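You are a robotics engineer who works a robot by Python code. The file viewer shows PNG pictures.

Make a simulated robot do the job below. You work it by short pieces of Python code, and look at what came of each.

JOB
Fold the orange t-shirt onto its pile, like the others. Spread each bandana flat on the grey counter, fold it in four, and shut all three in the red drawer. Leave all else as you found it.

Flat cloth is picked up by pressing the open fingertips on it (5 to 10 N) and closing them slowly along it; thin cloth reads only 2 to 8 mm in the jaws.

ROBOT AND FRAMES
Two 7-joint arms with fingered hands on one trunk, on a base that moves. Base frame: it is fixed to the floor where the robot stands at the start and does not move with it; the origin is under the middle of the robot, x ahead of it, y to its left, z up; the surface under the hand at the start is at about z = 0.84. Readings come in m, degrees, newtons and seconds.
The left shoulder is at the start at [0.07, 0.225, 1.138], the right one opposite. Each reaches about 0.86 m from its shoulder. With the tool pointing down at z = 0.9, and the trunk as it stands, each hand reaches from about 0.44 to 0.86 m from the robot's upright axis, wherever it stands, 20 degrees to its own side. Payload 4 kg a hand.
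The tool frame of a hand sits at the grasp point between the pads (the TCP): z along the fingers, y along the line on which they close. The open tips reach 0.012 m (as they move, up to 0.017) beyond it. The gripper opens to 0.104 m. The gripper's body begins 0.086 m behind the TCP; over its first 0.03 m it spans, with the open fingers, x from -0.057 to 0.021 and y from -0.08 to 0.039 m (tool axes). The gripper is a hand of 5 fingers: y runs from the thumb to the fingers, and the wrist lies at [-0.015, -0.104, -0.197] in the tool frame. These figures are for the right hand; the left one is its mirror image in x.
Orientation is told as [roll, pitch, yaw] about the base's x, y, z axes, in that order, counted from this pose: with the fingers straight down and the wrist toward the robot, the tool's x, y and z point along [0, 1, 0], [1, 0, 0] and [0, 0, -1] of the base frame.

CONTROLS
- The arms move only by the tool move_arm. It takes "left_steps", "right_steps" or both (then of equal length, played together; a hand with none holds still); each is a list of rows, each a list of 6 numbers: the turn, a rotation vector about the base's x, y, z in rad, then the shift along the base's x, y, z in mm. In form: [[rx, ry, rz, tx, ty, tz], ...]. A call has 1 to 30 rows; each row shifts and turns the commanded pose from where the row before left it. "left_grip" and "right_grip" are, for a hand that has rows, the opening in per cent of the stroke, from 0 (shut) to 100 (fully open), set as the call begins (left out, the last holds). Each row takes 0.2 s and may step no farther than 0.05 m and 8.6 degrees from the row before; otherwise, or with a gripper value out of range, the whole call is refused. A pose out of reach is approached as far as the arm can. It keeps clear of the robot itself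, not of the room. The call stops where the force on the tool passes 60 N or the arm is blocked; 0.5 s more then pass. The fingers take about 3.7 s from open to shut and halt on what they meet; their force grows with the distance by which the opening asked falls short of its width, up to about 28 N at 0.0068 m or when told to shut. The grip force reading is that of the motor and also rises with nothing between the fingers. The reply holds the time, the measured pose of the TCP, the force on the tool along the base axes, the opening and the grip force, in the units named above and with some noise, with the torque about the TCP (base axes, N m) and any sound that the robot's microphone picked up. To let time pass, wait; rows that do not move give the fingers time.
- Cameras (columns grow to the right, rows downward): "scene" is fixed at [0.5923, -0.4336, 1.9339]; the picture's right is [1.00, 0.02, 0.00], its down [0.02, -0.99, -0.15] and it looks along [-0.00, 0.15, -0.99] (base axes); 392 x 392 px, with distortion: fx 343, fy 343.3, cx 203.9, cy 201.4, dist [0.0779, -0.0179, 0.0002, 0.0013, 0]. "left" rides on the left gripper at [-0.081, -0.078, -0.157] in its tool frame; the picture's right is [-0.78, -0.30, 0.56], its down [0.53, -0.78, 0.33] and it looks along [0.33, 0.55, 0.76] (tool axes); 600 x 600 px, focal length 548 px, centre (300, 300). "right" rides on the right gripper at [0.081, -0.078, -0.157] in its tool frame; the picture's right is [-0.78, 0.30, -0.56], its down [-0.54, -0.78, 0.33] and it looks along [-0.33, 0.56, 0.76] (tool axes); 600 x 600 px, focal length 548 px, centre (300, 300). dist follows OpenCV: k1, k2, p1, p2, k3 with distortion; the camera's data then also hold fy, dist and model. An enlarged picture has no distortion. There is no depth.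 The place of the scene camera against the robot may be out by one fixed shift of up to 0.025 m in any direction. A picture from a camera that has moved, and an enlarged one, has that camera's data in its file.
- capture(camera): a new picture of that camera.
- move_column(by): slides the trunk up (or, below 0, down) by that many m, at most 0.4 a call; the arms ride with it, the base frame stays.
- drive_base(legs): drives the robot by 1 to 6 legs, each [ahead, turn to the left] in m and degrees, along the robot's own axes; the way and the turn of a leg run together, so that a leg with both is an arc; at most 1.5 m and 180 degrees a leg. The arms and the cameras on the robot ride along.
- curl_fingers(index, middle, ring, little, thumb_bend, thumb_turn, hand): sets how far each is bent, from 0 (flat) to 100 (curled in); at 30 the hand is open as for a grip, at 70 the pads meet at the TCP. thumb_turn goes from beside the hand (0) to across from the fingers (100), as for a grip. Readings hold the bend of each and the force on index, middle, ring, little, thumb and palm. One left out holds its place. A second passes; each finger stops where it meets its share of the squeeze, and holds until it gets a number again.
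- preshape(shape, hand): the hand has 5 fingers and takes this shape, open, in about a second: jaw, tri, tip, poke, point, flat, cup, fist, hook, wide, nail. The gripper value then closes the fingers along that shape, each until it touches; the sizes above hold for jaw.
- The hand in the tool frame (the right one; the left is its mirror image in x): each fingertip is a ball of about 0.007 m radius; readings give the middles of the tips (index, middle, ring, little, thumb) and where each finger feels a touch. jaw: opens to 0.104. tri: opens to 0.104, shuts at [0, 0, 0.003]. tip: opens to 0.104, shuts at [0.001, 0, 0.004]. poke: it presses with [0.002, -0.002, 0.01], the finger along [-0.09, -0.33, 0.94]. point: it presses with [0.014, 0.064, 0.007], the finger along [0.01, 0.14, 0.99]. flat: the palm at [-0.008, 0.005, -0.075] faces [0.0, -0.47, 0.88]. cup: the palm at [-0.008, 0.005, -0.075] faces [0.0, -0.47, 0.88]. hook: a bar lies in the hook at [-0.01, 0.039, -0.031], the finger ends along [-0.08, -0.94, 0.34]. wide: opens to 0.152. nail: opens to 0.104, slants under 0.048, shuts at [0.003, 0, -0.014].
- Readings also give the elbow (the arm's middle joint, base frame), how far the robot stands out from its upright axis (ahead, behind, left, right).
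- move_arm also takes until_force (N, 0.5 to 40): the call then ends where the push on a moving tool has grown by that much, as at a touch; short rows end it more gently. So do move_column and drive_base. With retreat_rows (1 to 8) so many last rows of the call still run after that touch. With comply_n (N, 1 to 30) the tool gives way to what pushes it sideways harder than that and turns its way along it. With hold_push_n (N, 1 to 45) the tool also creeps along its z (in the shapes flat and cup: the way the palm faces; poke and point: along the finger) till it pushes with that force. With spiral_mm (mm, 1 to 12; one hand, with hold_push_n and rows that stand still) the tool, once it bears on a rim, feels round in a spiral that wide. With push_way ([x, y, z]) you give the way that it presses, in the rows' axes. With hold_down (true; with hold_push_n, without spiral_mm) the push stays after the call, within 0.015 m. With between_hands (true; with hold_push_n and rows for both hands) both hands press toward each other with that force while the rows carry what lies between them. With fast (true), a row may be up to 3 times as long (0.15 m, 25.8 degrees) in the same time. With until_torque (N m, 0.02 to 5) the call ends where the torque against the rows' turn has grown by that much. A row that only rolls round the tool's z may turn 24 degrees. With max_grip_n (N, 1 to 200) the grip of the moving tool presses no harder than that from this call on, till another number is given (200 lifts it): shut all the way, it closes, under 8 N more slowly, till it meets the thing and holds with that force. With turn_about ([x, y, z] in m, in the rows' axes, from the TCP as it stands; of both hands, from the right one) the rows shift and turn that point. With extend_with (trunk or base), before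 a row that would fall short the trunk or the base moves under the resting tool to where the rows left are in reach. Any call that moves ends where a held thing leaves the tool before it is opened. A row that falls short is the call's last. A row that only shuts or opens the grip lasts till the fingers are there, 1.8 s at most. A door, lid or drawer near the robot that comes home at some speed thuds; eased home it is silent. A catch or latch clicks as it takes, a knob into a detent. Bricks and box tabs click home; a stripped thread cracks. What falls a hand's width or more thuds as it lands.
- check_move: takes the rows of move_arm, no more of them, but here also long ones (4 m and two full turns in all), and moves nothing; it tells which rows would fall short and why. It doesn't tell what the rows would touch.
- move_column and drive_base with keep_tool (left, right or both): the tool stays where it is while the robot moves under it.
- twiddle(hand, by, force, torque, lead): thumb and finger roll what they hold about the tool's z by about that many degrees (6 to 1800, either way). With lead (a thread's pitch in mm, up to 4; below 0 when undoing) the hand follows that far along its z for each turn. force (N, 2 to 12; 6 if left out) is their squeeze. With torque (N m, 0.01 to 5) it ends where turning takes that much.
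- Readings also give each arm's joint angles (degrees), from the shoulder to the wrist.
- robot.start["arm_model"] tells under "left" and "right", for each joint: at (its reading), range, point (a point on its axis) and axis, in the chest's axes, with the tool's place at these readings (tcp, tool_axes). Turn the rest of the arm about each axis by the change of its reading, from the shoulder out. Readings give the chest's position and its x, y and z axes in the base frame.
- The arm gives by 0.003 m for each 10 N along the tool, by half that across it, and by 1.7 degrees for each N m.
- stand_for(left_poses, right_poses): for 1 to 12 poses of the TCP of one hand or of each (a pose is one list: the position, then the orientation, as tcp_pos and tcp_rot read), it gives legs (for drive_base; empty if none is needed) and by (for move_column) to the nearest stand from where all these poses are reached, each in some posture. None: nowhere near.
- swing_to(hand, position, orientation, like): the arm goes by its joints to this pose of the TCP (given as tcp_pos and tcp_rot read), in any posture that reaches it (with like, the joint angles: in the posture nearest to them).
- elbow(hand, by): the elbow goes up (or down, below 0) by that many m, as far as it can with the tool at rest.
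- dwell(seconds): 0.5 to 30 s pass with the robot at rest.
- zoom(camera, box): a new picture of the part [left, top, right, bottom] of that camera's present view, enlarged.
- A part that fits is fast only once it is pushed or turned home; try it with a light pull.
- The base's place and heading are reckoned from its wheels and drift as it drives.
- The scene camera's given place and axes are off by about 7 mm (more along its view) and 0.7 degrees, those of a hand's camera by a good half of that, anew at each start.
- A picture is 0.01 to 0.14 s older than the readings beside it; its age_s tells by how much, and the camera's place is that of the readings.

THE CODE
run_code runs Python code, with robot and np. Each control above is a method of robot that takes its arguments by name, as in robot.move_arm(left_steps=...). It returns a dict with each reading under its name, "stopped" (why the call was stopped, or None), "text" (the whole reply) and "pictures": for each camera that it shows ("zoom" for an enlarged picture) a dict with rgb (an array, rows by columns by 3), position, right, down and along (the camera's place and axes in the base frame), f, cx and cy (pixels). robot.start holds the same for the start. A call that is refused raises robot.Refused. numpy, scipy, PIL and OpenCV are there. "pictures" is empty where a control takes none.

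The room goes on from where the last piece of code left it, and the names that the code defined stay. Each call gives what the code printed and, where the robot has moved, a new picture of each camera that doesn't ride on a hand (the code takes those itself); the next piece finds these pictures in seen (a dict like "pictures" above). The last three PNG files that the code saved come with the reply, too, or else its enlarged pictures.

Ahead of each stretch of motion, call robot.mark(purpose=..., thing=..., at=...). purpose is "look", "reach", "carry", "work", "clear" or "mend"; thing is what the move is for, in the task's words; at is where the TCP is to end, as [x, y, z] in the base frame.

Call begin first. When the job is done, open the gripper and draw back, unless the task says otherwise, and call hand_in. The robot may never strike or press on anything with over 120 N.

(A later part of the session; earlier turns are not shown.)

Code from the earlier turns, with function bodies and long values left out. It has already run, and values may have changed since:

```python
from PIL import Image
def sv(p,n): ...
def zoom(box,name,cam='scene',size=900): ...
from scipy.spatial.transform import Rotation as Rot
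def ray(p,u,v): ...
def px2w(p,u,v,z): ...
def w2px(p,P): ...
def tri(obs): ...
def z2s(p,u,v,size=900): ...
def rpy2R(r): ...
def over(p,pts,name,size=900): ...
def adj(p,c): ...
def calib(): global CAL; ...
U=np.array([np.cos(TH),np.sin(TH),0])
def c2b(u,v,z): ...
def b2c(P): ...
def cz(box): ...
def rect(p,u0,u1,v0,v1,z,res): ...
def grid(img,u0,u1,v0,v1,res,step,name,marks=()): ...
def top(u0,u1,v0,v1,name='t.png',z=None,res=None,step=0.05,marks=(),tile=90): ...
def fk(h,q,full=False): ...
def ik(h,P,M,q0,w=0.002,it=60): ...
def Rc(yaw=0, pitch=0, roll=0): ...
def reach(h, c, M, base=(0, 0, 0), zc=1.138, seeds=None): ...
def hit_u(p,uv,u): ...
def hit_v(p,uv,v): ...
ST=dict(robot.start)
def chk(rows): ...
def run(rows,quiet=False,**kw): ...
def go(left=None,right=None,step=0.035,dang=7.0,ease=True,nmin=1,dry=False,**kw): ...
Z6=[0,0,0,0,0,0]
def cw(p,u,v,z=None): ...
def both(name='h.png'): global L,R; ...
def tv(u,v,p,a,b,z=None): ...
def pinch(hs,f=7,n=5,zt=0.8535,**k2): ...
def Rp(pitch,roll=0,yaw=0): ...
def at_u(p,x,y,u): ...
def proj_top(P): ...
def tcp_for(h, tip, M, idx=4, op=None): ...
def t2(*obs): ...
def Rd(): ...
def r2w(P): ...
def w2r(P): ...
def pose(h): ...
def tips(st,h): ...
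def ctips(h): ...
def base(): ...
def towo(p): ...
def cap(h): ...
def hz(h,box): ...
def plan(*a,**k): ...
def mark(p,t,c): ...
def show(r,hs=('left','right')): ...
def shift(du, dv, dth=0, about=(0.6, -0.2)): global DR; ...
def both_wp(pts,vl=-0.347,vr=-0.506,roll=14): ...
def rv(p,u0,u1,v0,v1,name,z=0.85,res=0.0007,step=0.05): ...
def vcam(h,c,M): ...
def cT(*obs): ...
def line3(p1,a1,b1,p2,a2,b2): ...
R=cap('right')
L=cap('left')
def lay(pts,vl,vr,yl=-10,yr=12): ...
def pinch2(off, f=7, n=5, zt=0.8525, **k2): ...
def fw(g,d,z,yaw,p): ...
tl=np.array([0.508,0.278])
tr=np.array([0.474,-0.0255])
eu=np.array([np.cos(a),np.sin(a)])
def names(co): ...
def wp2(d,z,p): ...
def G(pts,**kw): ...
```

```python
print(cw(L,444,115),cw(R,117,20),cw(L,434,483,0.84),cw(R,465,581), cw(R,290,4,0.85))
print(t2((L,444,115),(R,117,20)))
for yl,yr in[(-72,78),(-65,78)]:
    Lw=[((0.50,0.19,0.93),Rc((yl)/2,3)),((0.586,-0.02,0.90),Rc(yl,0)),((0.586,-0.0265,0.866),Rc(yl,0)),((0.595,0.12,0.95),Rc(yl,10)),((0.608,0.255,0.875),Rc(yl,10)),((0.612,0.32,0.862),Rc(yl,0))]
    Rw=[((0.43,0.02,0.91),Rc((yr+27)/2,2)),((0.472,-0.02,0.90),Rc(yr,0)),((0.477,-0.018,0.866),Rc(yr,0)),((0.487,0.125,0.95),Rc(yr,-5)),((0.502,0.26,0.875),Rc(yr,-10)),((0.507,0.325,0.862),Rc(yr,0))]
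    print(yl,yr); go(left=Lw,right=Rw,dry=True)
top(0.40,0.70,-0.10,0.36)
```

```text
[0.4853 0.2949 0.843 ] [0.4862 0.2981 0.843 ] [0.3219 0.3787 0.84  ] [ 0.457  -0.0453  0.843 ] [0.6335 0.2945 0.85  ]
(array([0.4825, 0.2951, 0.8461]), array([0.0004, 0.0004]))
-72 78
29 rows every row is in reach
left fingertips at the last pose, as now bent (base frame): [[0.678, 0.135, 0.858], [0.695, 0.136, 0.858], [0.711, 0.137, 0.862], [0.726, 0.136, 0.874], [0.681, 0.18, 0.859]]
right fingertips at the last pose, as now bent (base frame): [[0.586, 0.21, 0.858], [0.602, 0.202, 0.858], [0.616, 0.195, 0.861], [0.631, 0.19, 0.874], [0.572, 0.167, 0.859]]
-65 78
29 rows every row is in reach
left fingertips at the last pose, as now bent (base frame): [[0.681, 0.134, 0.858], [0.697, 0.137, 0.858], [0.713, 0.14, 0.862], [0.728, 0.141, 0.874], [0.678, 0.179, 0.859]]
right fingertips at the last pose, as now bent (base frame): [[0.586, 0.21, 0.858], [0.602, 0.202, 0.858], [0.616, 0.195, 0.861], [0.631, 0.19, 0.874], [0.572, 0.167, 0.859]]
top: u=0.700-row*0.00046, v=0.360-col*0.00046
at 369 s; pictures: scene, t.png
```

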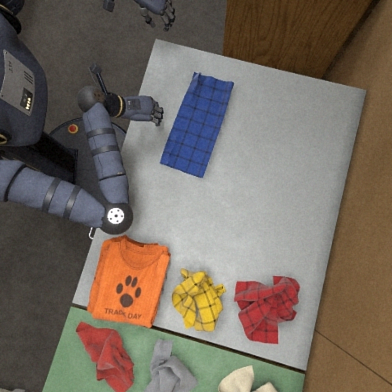

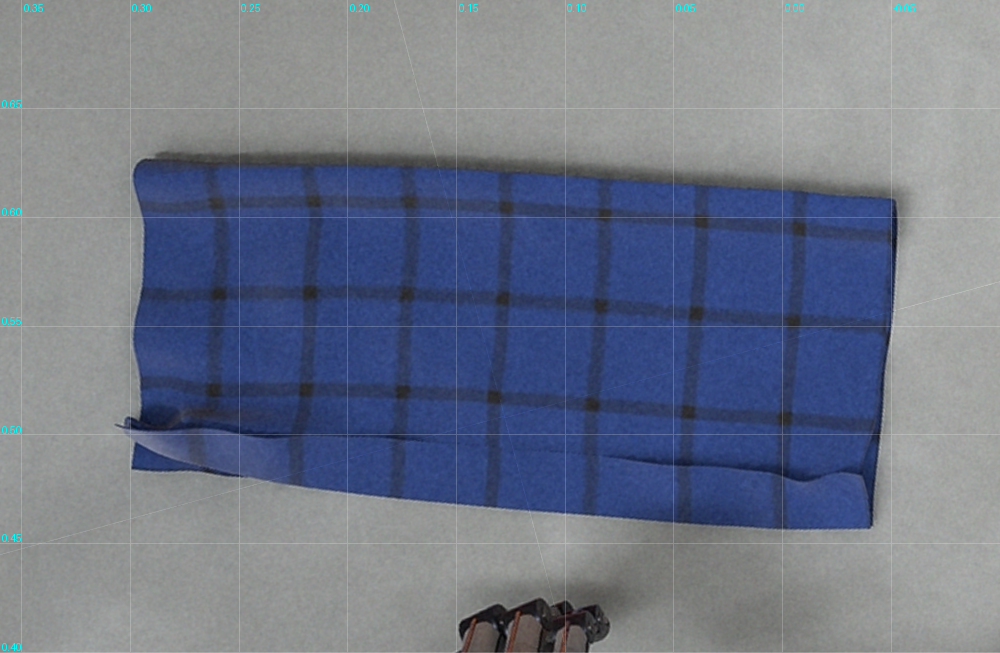

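```python
shift(0,0.002)
yl,yr=-75,80
Lw=[((0.50,0.19,0.93),Rc(yl/2,3)),((0.584,-0.015,0.90),Rc(yl,0)),((0.586,-0.024,0.870),Rc(yl,0))]
Rw=[((0.43,0.02,0.91),Rc((yr+27)/2,2)),((0.472,-0.016,0.90),Rc(yr,0)),((0.478,-0.015,0.870),Rc(yr,0))]
go(left=Lw,right=Rw,left_grip=26,right_grip=26)
both(); print(ctips('left'),ctips('right'))
```

```text
L c [ 0.5855 -0.0237  0.8699] rot [0.1, 0.1, -89.3] F [-0.2, 1.1, 0.9] op 0.0276 gf 0.0 elb [0.33 0.27 1.1 ]
R c [ 0.4771 -0.0152  0.8698] rot [0.0, 0.0, 65.7] F [0.4, -0.3, 1.2] op 0.0281 gf 0.1 elb [ 0.38 -0.41  1.1 ]
  t 373.2 chest z 1.1579 []
[[ 0.5855 -0.0458  0.8655]
 [ 0.6017 -0.041   0.8659]
 [ 0.6169 -0.0367  0.8696]
 [ 0.6326 -0.0355  0.8821]
 [ 0.5792 -0.0031  0.8662]] [[ 0.4745  0.0061  0.8661]
 [ 0.491   0.0035  0.8668]
 [ 0.5081  0.0014  0.8685]
 [ 0.5231  0.      0.8813]
 [ 0.4738 -0.0355  0.8668]]
at 373 s; pictures: scene, h.png
```

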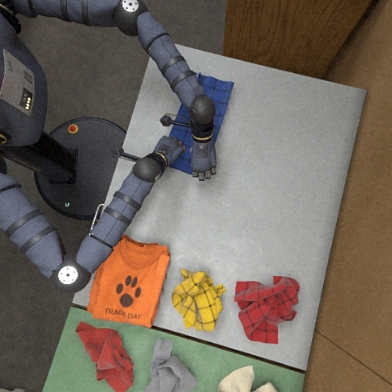

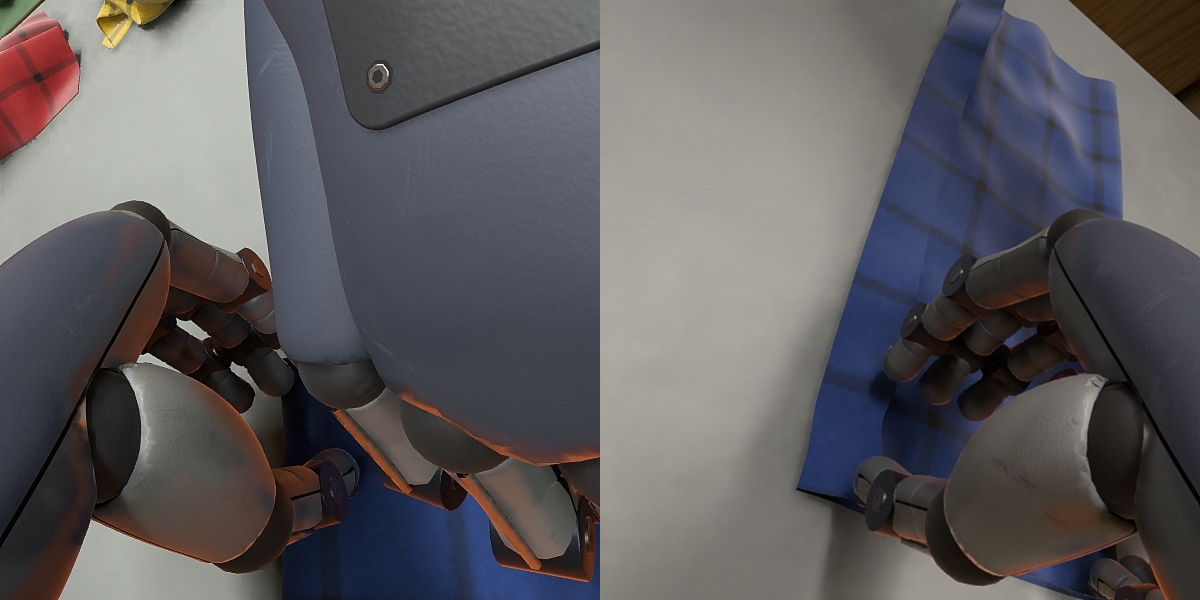

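```python
print(pose('left')[0],pose('right')[0],base())
both()
for x,y in[(197,490),(262,510),(415,577),(485,598)]: print('R',cw(R,x,y,0.845))
for x,y in[(282,397),(283,500),(283,590)]: print('L',cw(L,x,y,0.848))
print(ctips('left'),ctips('right'))
```

```text
[ 0.58549765 -0.02374217  0.8699    ] [ 0.47714097 -0.01524282  0.8698    ] (-0.0114, -0.0242, 13.7)
R [ 0.4565 -0.0437  0.845 ]
R [ 0.4825 -0.0444  0.845 ]
R [ 0.5577 -0.0537  0.845 ]
R [ 0.5997 -0.0552  0.845 ]
L [ 0.6121 -0.0402  0.848 ]
L [ 6.152e-01 -6.000e-04  8.480e-01]
L [0.6179 0.0296 0.848 ]
[[ 0.5855 -0.0458  0.8655]
 [ 0.6017 -0.041   0.8659]
 [ 0.6169 -0.0367  0.8696]
 [ 0.6326 -0.0355  0.8821]
 [ 0.5792 -0.0031  0.8662]] [[ 0.4745  0.0061  0.8661]
 [ 0.491   0.0035  0.8668]
 [ 0.5081  0.0014  0.8685]
 [ 0.5231  0.      0.8813]
 [ 0.4738 -0.0355  0.8668]]
at 373 s; pictures: h.png
```

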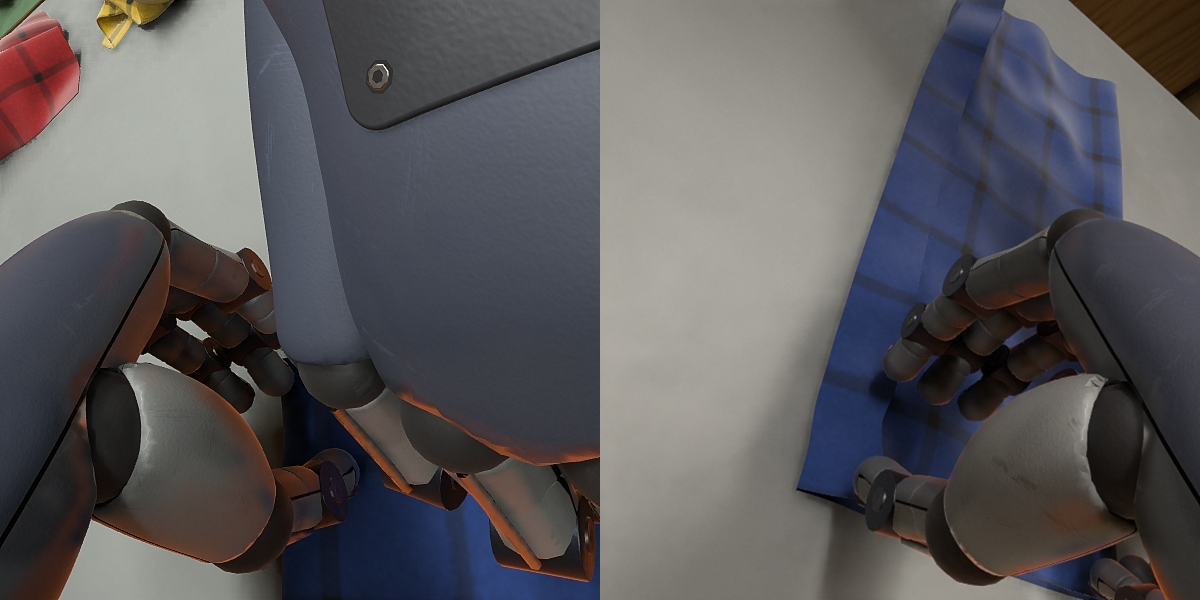

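```python
pinch2({'left':(0,-0.004),'right':(0.001,-0.003)},zt=0.856)
gl=pose('left')[0][:2].copy(); gr=pose('right')[0][:2].copy()
mark('work','blue bandana',(0.505,0.26,0.875))
ev=np.array([0.087,0.996])
go(left=[((*(gl+0.035*ev),0.90),Rc(yl,2))],right=[((*(gr+0.035*ev),0.90),Rc(yr,-2))],step=0.02)
both(); top(0.38,0.72,-0.12,0.36)
```

```text
L c [ 0.5856 -0.0278  0.8534] rot [0.2, 0.0, -89.3] F [0.6, -0.1, 0.7] op 0.0276 gf 0.2 elb [0.33 0.26 1.09]
R c [ 0.4789 -0.0173  0.8527] rot [-0.1, -0.2, 65.7] F [0.6, -1.1, 4.2] op 0.0283 gf 0.0 elb [ 0.37 -0.41  1.09]
  t 374.5 chest z 1.158 []
L c [ 0.5855 -0.0285  0.8523] rot [0.3, -0.2, -89.2] F [1.4, 0.0, 6.3] op 0.0 gf 28.3 elb [0.33 0.26 1.09]
R c [ 0.4796 -0.0174  0.8527] rot [-0.2, -0.4, 65.7] F [2.5, 0.2, 7.6] op 0.0 gf 28.6 elb [ 0.37 -0.41  1.09]
  t 377.4 chest z 1.1579 []
L c [0.5886 0.0073 0.8963] rot [-0.2, -1.6, -89.2] F [-0.4, -1.4, -0.9] op 0.0 gf 2.8 elb [0.32 0.3  1.11]
R c [0.482  0.0161 0.8956] rot [0.1, 2.5, 65.6] F [0.3, -0.5, 1.0] op 0.0 gf 13.4 elb [ 0.4  -0.38  1.11]
  t 378.9 chest z 1.1579 []
top: u=0.720-row*0.00048, v=0.360-col*0.00048
at 379 s; pictures: scene, h.png, t.png
```

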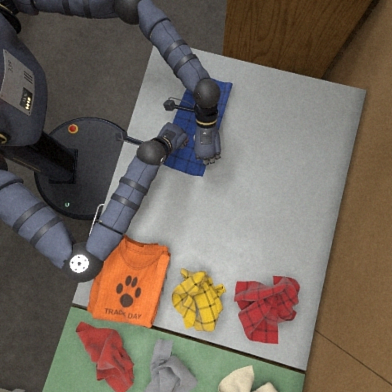

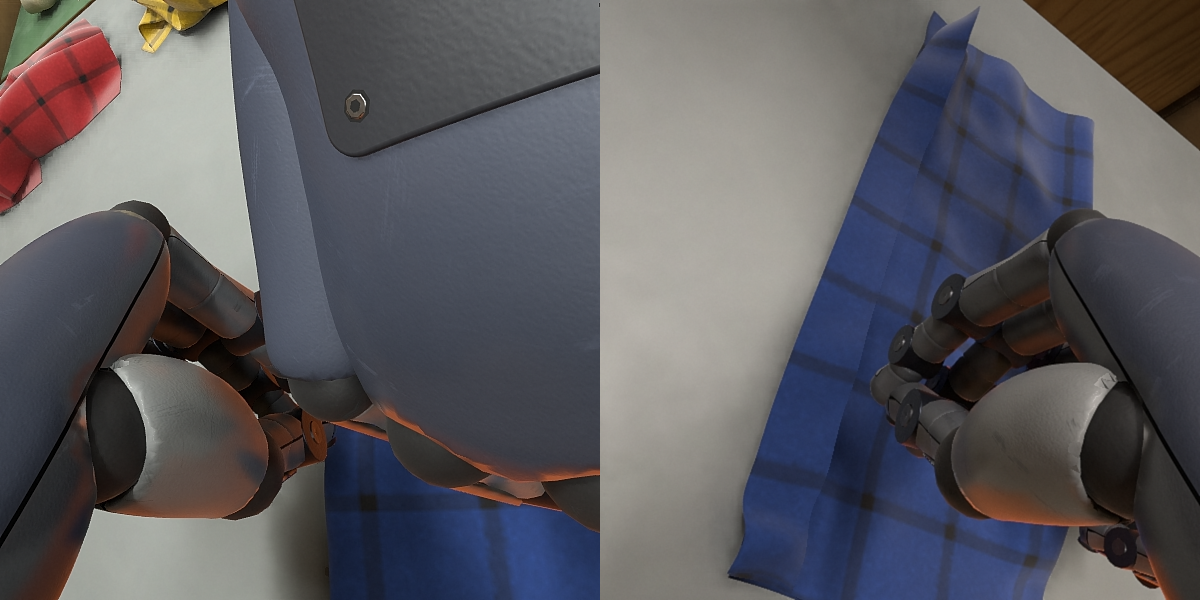

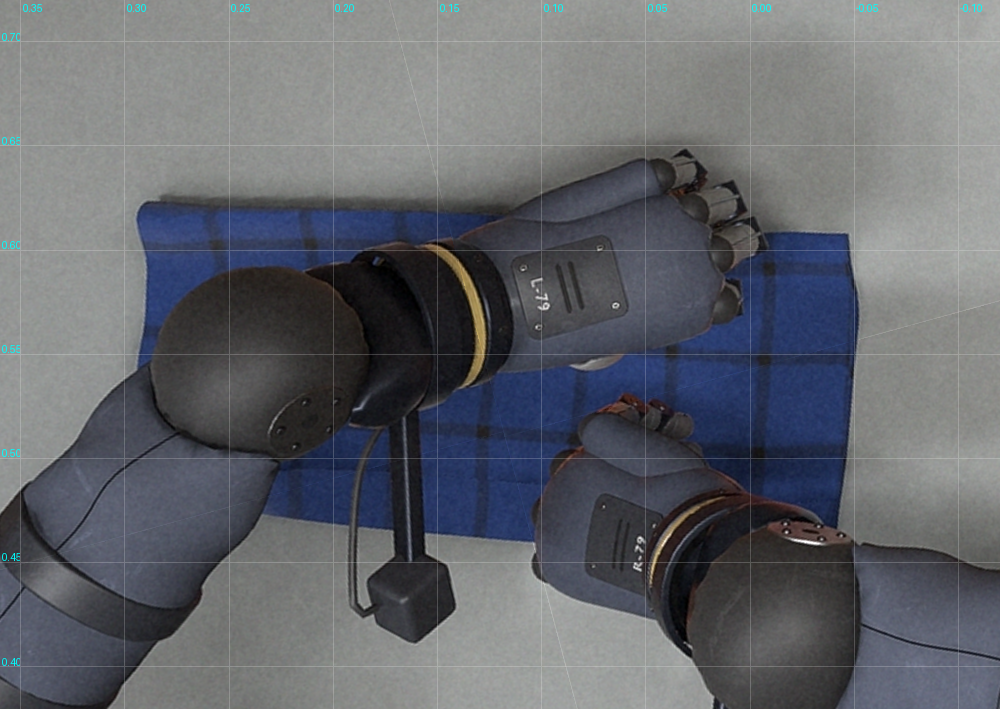

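```python
def pinch2(off,f=7,n=5,zt=0.8520,**k2):
    kw={}
    for h,(du,dv) in off.items():
        z=zt[h] if isinstance(zt,dict) else zt
        dz=max(-13.5,min(0,z-pose(h)[0][2])*1000)
        d=Rd().T@c2b(du,dv,0)*1000
        kw[h+'_steps']=[[0,0,0,float(d[0]),float(d[1]),dz*0.4],[0,0,0,0,0,dz*0.6]]+[Z6]*3
    hs=list(off)
    show(robot.move_arm(**kw,hold_push_n=f,push_way=[0,0,-1]),hs)
    for i in range(3):
        if min(ST[h+'_ft_force'][2] for h in hs)>=f-1.5: break
        show(robot.move_arm(**{h+'_steps':[Z6]*3 for h in hs},hold_push_n=f,push_way=[0,0,-1]),hs)
    kw={h+'_steps':[Z6]*n for h in hs}; kw.update({h+'_grip':0 for h in hs})
    show(robot.move_arm(**kw,hold_push_n=f,push_way=[0,0,-1],**k2),hs)
mark('mend','blue bandana',(0.479,-0.013,0.853))
go(left=[((0.586,-0.015,0.89),Rc(yl,0)),((0.586,-0.0225,0.865),Rc(yl,0))],right=[((0.48,-0.005,0.89),Rc(yr,0)),((0.479,-0.012,0.865),Rc(yr,0))],left_grip=32,right_grip=32,step=0.012)
both(); print(ctips('left'),ctips('right'))
```

```text
L c [ 0.5864 -0.023   0.8643] rot [-0.3, -0.3, -89.3] F [1.5, 0.7, 0.4] op 0.0331 gf 0.1 elb [0.33 0.27 1.1 ]
R c [ 0.4785 -0.0119  0.865 ] rot [0.3, 0.1, 65.7] F [0.5, 0.2, 0.3] op 0.0348 gf 0.0 elb [ 0.38 -0.41  1.09]
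  t 381.1 chest z 1.1571 []
[[ 5.869e-01 -4.720e-02  8.600e-01]
 [ 6.047e-01 -4.280e-02  8.607e-01]
 [ 6.196e-01 -3.920e-02  8.645e-01]
 [ 6.350e-01 -3.720e-02  8.764e-01]
 [ 5.802e-01  8.000e-04  8.615e-01]] [[ 0.4771  0.0125  0.8612]
 [ 0.4932  0.0098  0.8611]
 [ 0.5104  0.0073  0.865 ]
 [ 0.5252  0.0063  0.8763]
 [ 0.4748 -0.037   0.8619]]
at 381 s; pictures: scene, h.png
```

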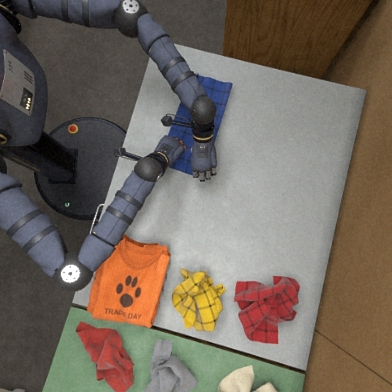

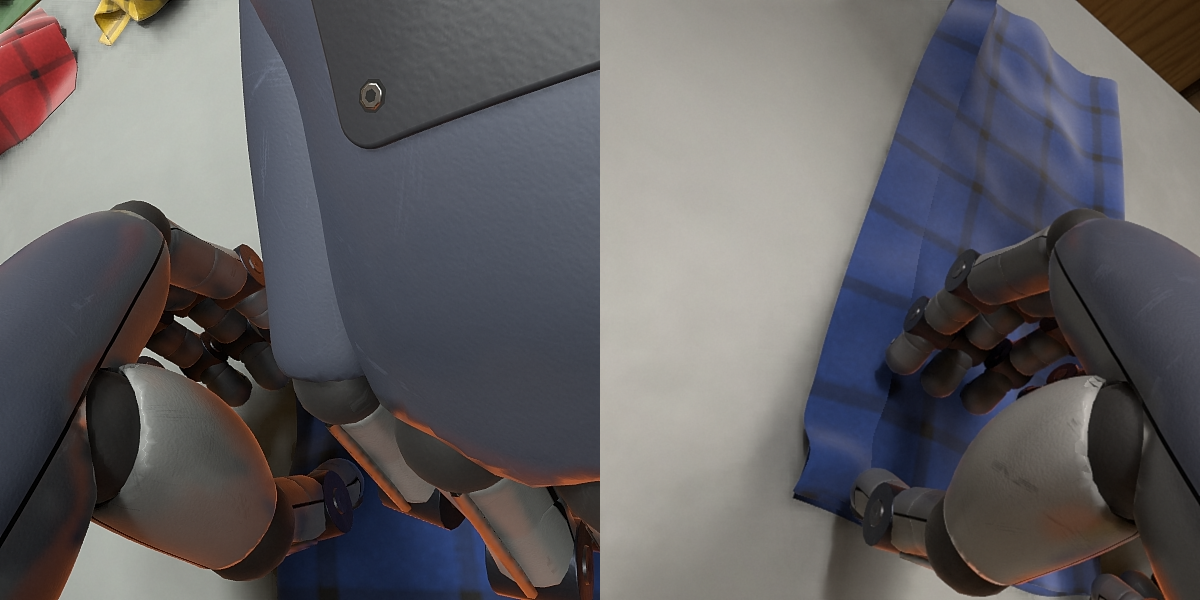

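```python
for x,y in[(193,497),(262,524),(430,587),(470,598)]: print('R',cw(R,x,y,0.845))
for x,y in[(298,402),(290,465),(281,590)]: print('L',cw(L,x,y,0.848))
p=hz('right',[150,380,330,560]); Image.fromarray(p['rgb']).resize((800,800)).save('z.png')
```

```text
R [ 0.4549 -0.0434  0.845 ]
R [ 0.4819 -0.0461  0.845 ]
R [ 0.5621 -0.0532  0.845 ]
R [ 0.5851 -0.0538  0.845 ]
L [ 0.6018 -0.0338  0.848 ]
L [ 0.6077 -0.0109  0.848 ]
L [0.6152 0.03   0.848 ]
at 381 s; pictures: z.png
```

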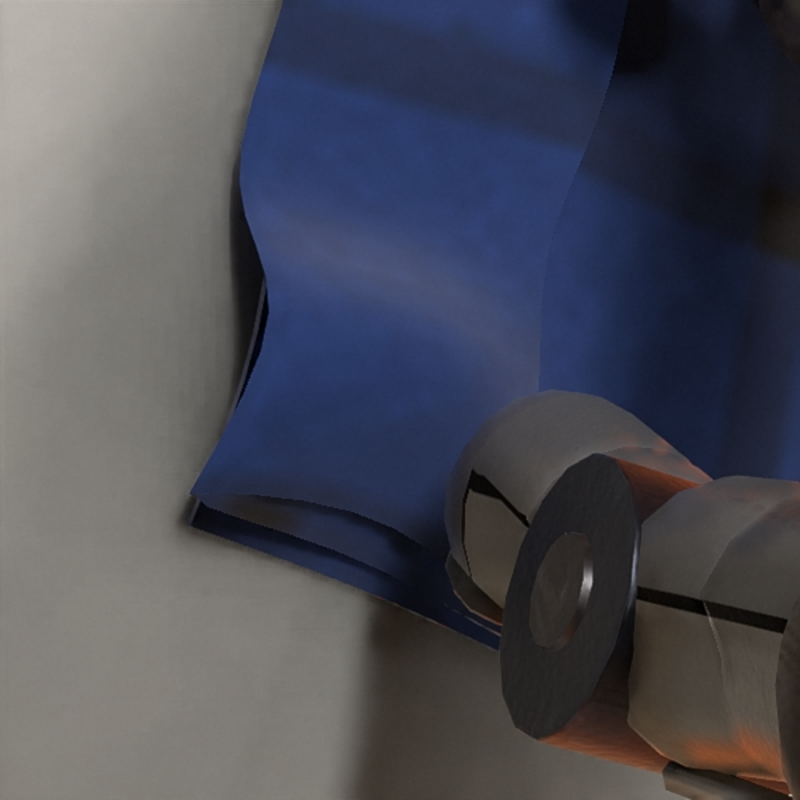

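```python
pinch2({'left':(-0.003,0.004),'right':(0.001,0.004)},f=8)
gl=pose('left')[0][:2].copy(); gr=pose('right')[0][:2].copy()
mark('work','blue bandana',(0.505,0.25,0.875))
go(left=[((*(gl+0.03*ev),0.90),Rc(yl,2))],right=[((*(gr+0.03*ev),0.90),Rc(yr,-2))],step=0.02)
both(); top(0.38,0.72,-0.12,0.36)
```

```text
L c [ 0.5827 -0.0191  0.8527] rot [0.0, -0.4, -89.2] F [0.5, 0.1, 9.8] op 0.0322 gf 0.1 elb [0.32 0.27 1.09]
R c [ 0.4789 -0.0059  0.852 ] rot [0.0, -0.4, 65.7] F [2.3, -0.4, 8.4] op 0.0283 gf 2.1 elb [ 0.38 -0.4   1.08]
  t 382.6 chest z 1.1571 []
L c [ 0.5825 -0.0191  0.8525] rot [-0.3, -0.5, -89.2] F [-0.9, 1.8, 7.6] op 0.0 gf 28.4 elb [0.32 0.27 1.09]
R c [ 0.4787 -0.0061  0.853 ] rot [0.0, -0.3, 65.8] F [-0.8, -0.1, 8.4] op 0.0036 gf 28.5 elb [ 0.38 -0.4   1.08]
  t 385.5 chest z 1.1571 []
L c [0.5859 0.0106 0.8947] rot [0.2, -1.4, -89.3] F [0.7, 0.2, 0.2] op 0.0 gf 28.2 elb [0.32 0.3  1.1 ]
R c [0.4821 0.0223 0.8963] rot [0.2, 2.0, 65.8] F [0.9, 0.1, -0.1] op 0.0019 gf 28.2 elb [ 0.4  -0.38  1.1 ]
  t 387.0 chest z 1.1571 []
top: u=0.720-row*0.00048, v=0.360-col*0.00048
at 388 s; pictures: scene, h.png, t.png
```

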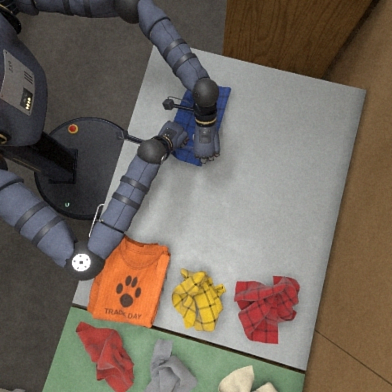

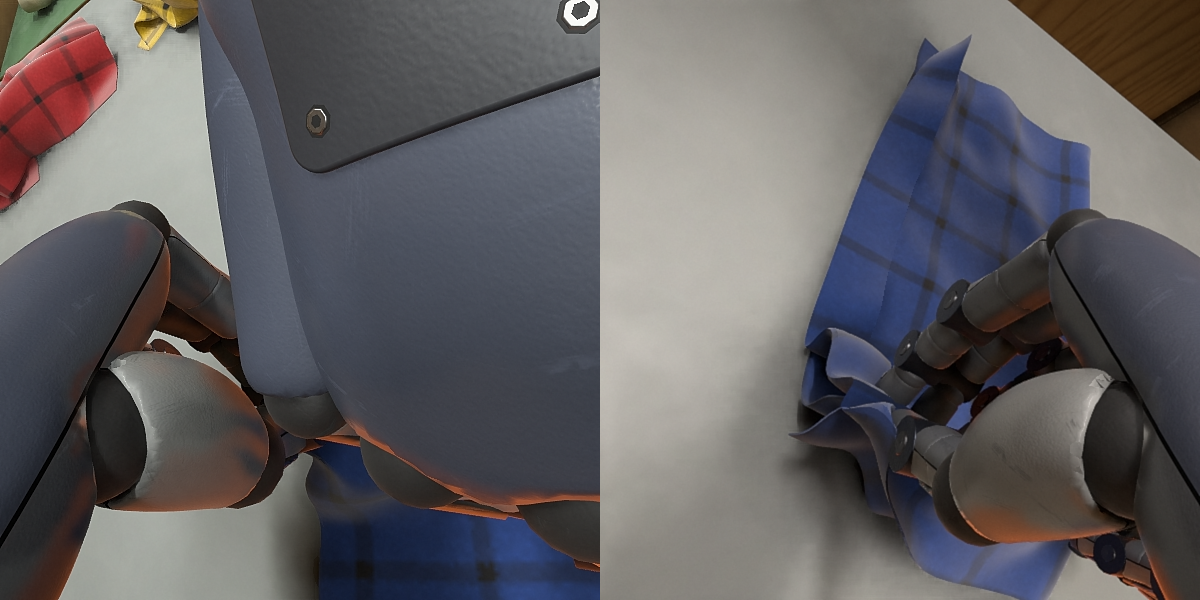

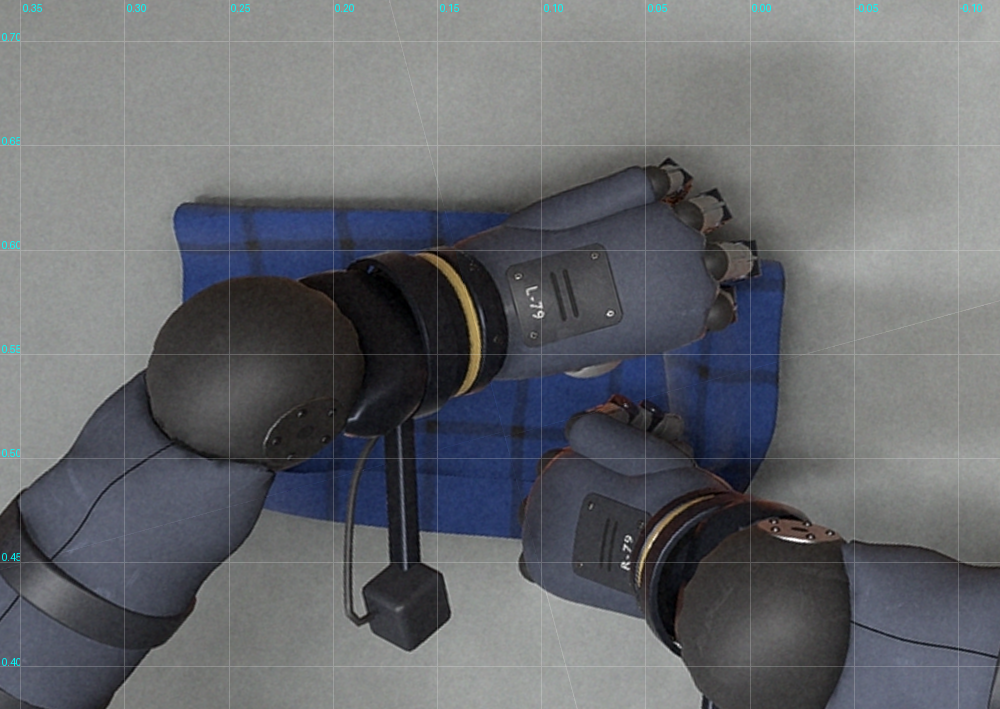

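```python
p=hz('right',[160,300,420,600]); Image.fromarray(p['rgb']).resize((867,1000),Image.LANCZOS).save('z.png')
print(cw(R,324,37),cw(R,488,147,0.85))
```

```text
[0.4807 0.2793 0.843 ] [0.626  0.2788 0.85  ]
at 388 s; pictures: z.png
```

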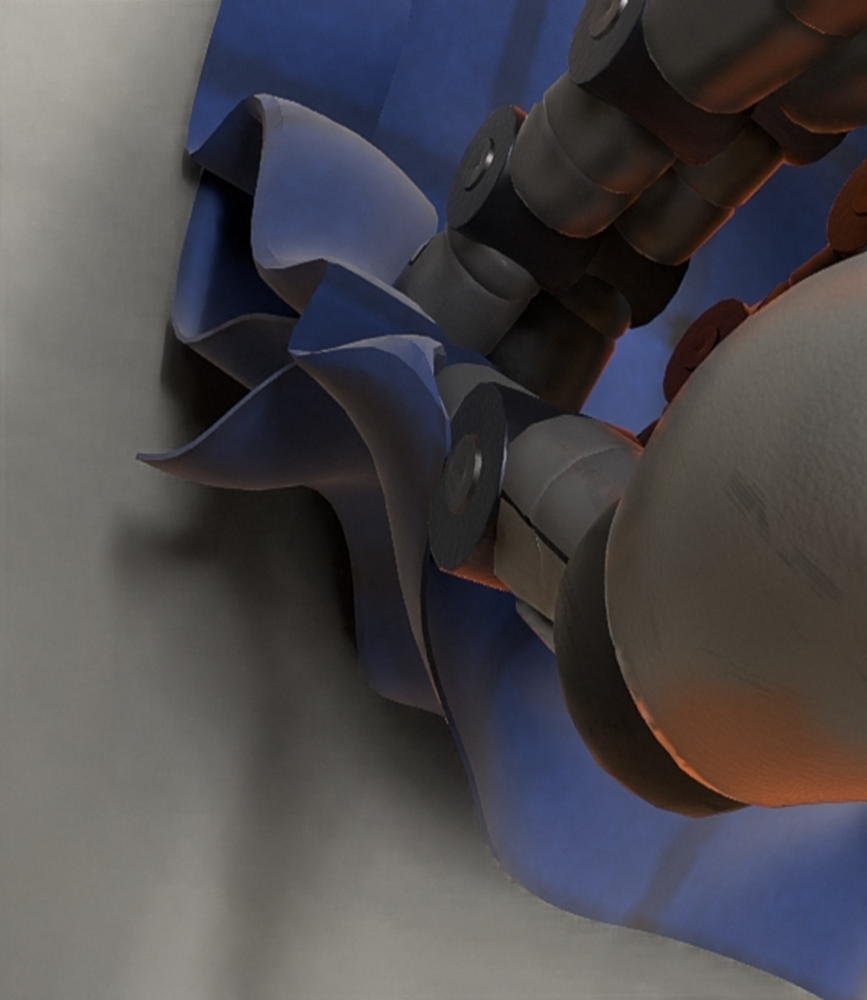

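```python
sl=pose('left')[0][:2].copy(); sr=pose('right')[0][:2].copy()
tl=np.array([0.602,0.230]); tr=np.array([0.498,0.238])
PP=[(0.3,0.94,8),(0.62,0.94,15),(0.87,0.912,20),(1.0,0.885,22)]
def Rr(yaw,roll): return (Rot.from_rotvec(np.radians(roll)*U).as_matrix())@Rc(yaw,0)   # common turn about u; >0: fingers point left
print(b2c(Rr(80,-20)[:,2]))
Lw=[((*(sl+(tl-sl)*k),z),Rr(yl,-p)) for k,z,p in PP]; Rw=[((*(sr+(tr-sr)*k),z),Rr(yr,-p)) for k,z,p in PP]
rows=go(left=Lw,right=Rw,step=0.02,dry=True)
```

```text
[ 2.91343959e-18 -3.42020143e-01 -9.39692621e-01]
15 rows every row is in reach
left fingertips at the last pose, as now bent (base frame): [[0.642, 0.065, 0.883], [0.659, 0.069, 0.882], [0.678, 0.069, 0.881], [0.694, 0.072, 0.892], [0.649, 0.07, 0.883]]
right fingertips at the last pose, as now bent (base frame): [[0.552, 0.111, 0.876], [0.564, 0.105, 0.877], [0.577, 0.094, 0.885], [0.593, 0.094, 0.897], [0.551, 0.099, 0.885]]
at 388 s; pictures: scene
```

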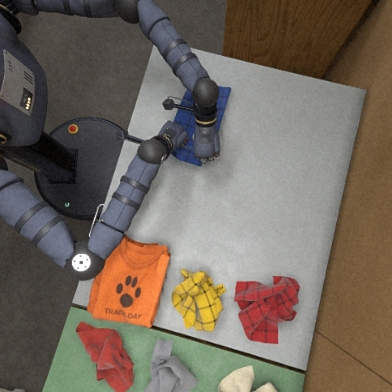

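```python
run(rows); both(); top(0.38,0.72,0.0,0.36)
```

```text
L c [0.6019 0.2298 0.8846] rot [-5.6, -21.5, -88.5] F [1.0, 0.4, 0.3] op 0.0 gf 27.9 elb [0.28 0.37 1.07]
R c [0.4983 0.2378 0.8846] rot [-4.1, 21.8, 64.9] F [1.0, 0.7, -0.9] op 0.0012 gf 27.9 elb [ 0.41 -0.08  1.12]
  t 391.0 chest z 1.1596 []
top: u=0.720-row*0.00036, v=0.360-col*0.00036
at 391 s; pictures: scene, h.png, t.png
```

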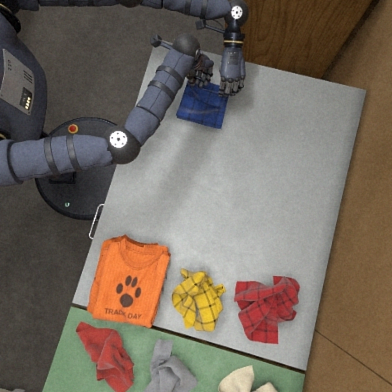

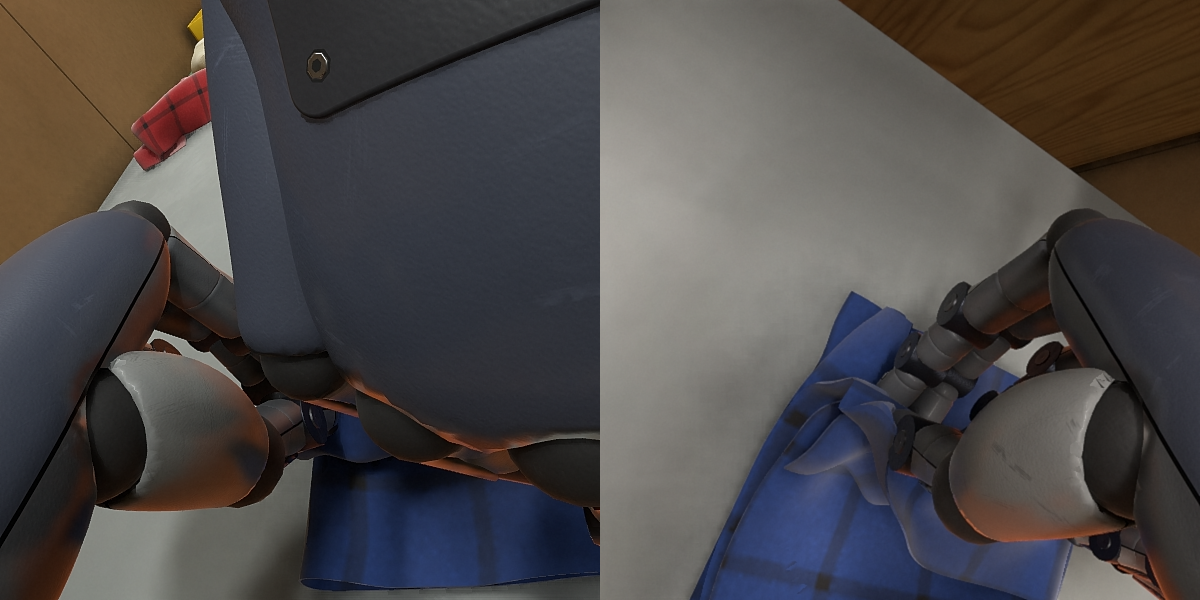

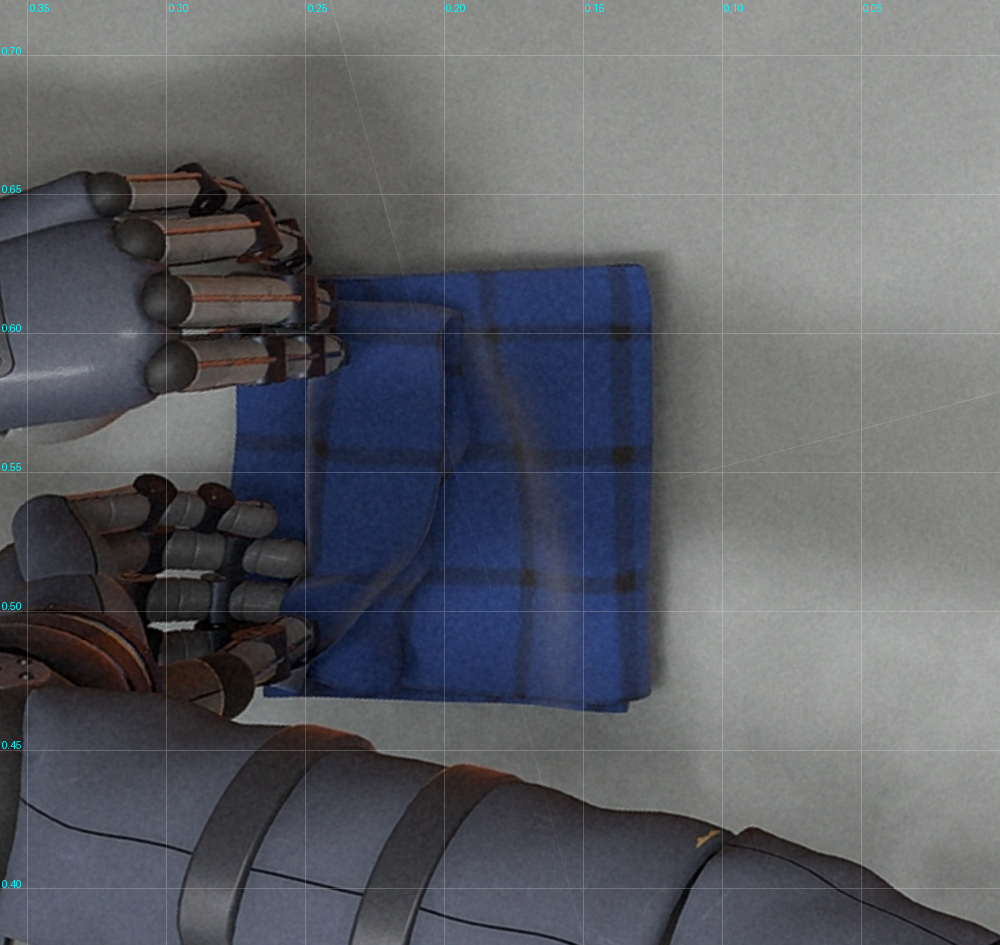

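```python
def G2(pts,**kw):
    return go(left=[((*(tl+d*np.array([0.03,1])),z),Rr(yl,p)) for d,z,p in pts],right=[((*(tr+d*np.array([0.03,1])),z),Rr(yr,p)) for d,z,p in pts],**kw)
G2([(-0.003,0.878,-20)],step=0.01,quiet=True)
G2([(-0.008,0.882,-8),(-0.028,0.888,10)],step=0.004,ease=False,left_grip=55,right_grip=55)
both(); print(ctips('left'),ctips('right')); top(0.38,0.72,0.0,0.36)
```

```text
L c [0.6015 0.202  0.8877] rot [2.9, 9.8, -88.7] F [0.2, 1.0, -0.4] op 0.0557 gf 0.1 elb [0.29 0.37 1.12]
R c [0.4969 0.2091 0.8882] rot [1.8, -9.5, 65.6] F [0.2, 0.3, -1.4] op 0.0581 gf 0.1 elb [ 0.43 -0.23  1.07]
  t 393.9 chest z 1.1574 []
[[0.6048 0.1675 0.8774]
 [0.6221 0.1716 0.8779]
 [0.6384 0.1755 0.8825]
 [0.6523 0.1753 0.8951]
 [0.5923 0.2365 0.8903]] [[0.497  0.2451 0.8904]
 [0.5143 0.2429 0.8902]
 [0.5313 0.2395 0.8935]
 [0.5449 0.2367 0.9055]
 [0.4905 0.1734 0.8788]]
top: u=0.720-row*0.00036, v=0.360-col*0.00036
at 394 s; pictures: scene, h.png, t.png
```

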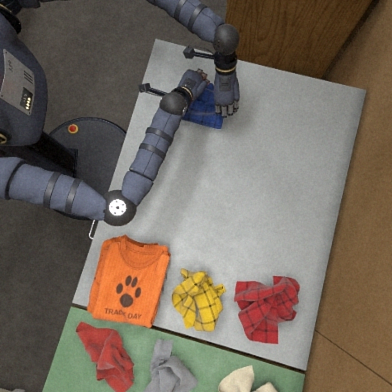

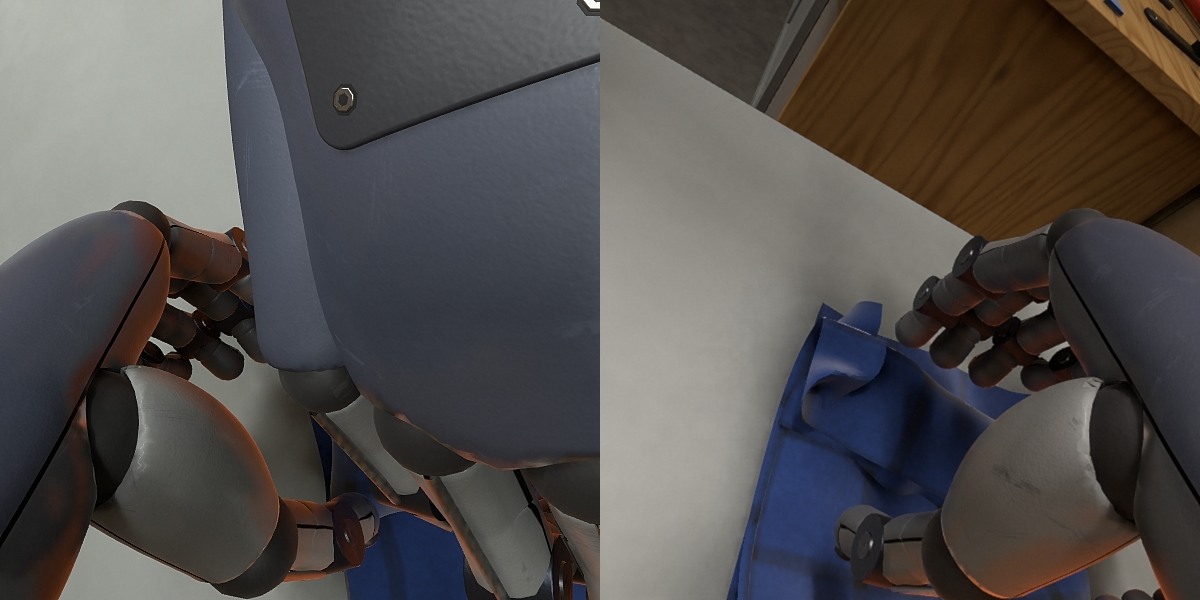

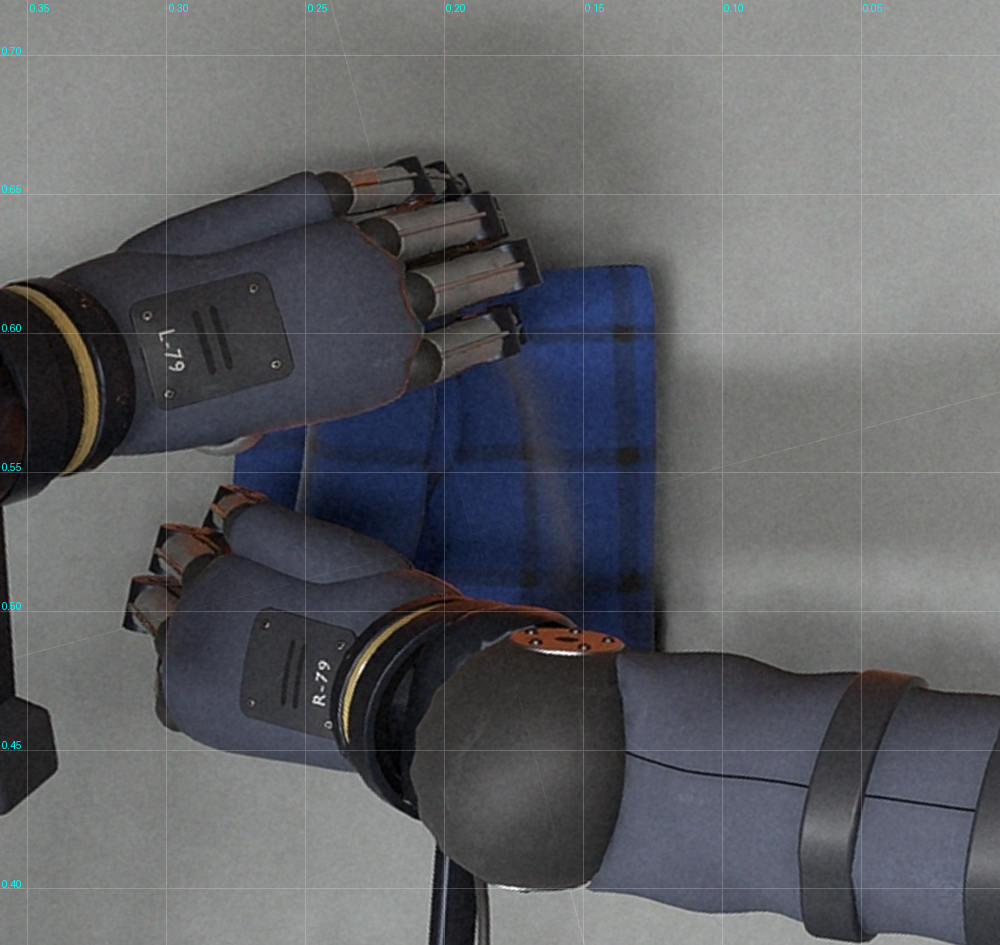

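```python
p=hz('right',[120,290,400,570]); Image.fromarray(p['rgb']).resize((1000,1000),Image.LANCZOS).save('z.png'); PZ=p; print(p['rgb'].shape)
```

```text
(600, 600, 3)
at 394 s; pictures: z.png
```

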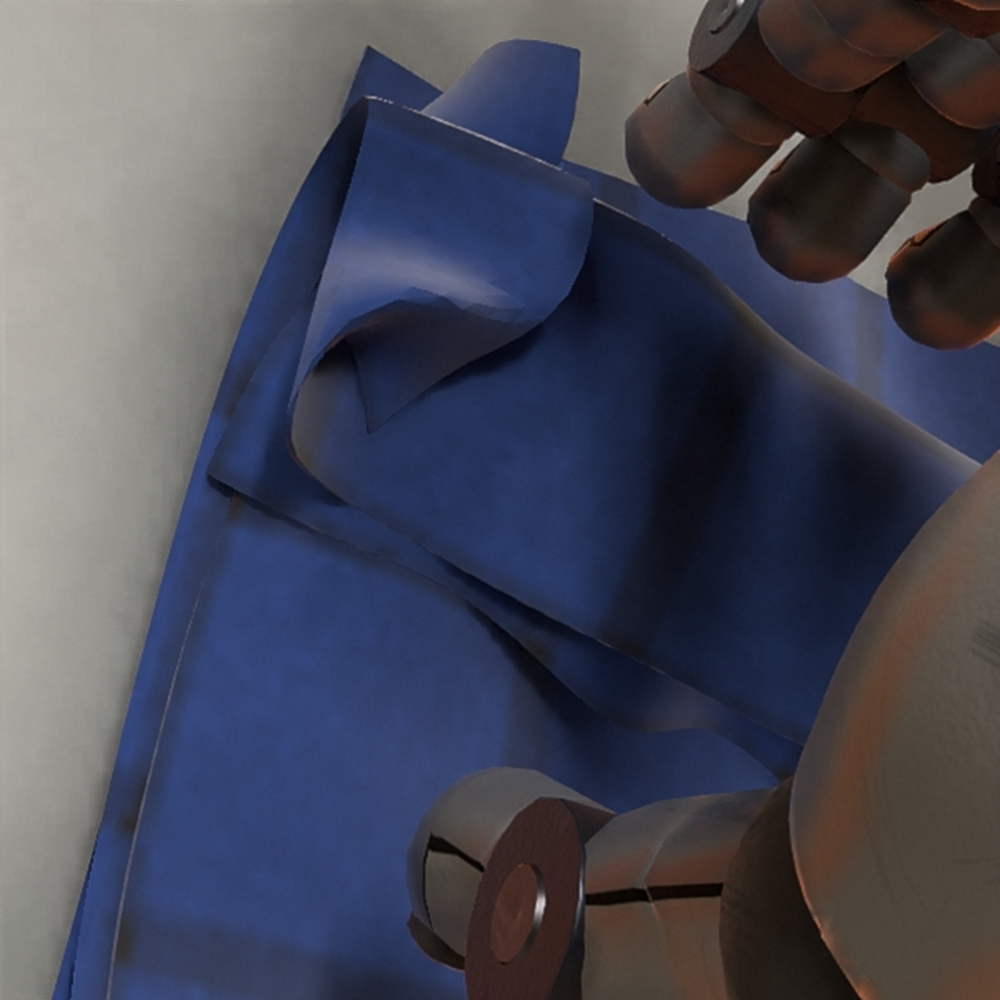

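```python
def tipoff(h,i):
    c,M=pose(h); return M.T@c2b(*(ctips(h)[i]-c))
def at_tip(h,i,tip,M): return (tuple(np.array(tip)-b2c(M@tipoff(h,i))),M)
Mp=Rr(-80,18)
mark('work','blue bandana',at_tip('left',1,(0.56,0.29,0.858),Mp)[0])
go(left=[((0.595,0.20,0.892),Rr(-77,12)),((0.575,0.198,0.888),Rr(-79,16)),at_tip('left',1,(0.557,0.163,0.854),Mp)],
   right=[((0.475,0.16,0.93),Rr(70,8)),((0.46,0.05,0.95),Rc(45,3)),((0.46,-0.06,0.96),Rc(25,0))],step=0.03)
both(); print(ctips('left'))
```

```text
L c [0.5396 0.1936 0.8684] rot [3.0, 17.5, -93.7] F [0.6, 0.9, 0.8] op 0.0557 gf 0.1 elb [0.28 0.4  1.12]
R c [ 0.4592 -0.06    0.9596] rot [-0.1, -0.4, 10.6] F [0.7, -0.8, -0.1] op 0.0581 gf 0.0 elb [ 0.37 -0.43  1.12]
  t 396.8 chest z 1.157 []
[[0.5395 0.1605 0.8536]
 [0.5571 0.163  0.854 ]
 [0.5738 0.1649 0.8586]
 [0.588  0.1618 0.8705]
 [0.5335 0.228  0.8758]]
at 397 s; pictures: scene, h.png
```

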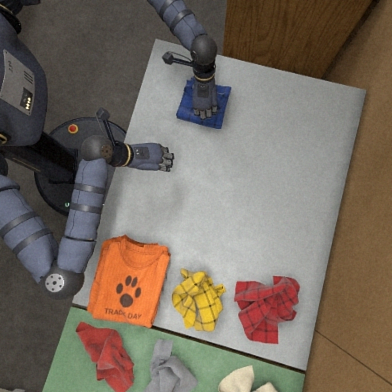

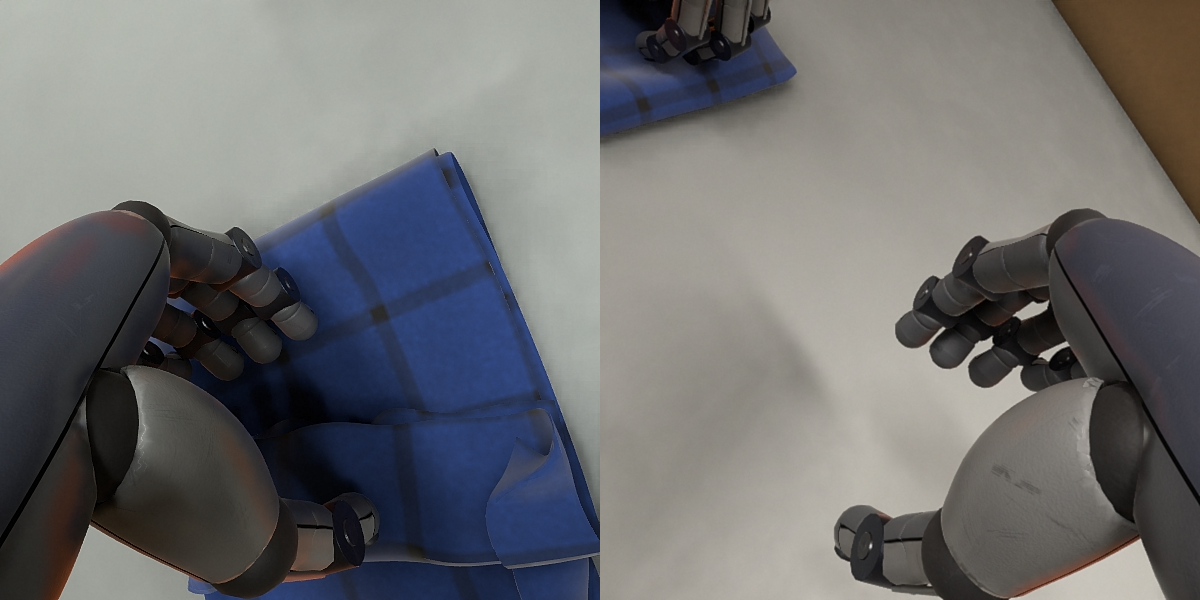

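```python
go(left=[at_tip('left',1,(0.558,0.195,0.852),Mp),at_tip('left',1,(0.559,0.222,0.855),Mp)],step=0.008)
both()
```

```text
L c [0.541  0.2517 0.8701] rot [3.2, 17.7, -94.0] F [-1.2, -0.5, -0.1] op 0.0557 gf 0.1 elb [0.26 0.42 1.12]
  t 399.0 chest z 1.1557 []
at 399 s; pictures: scene, h.png
```

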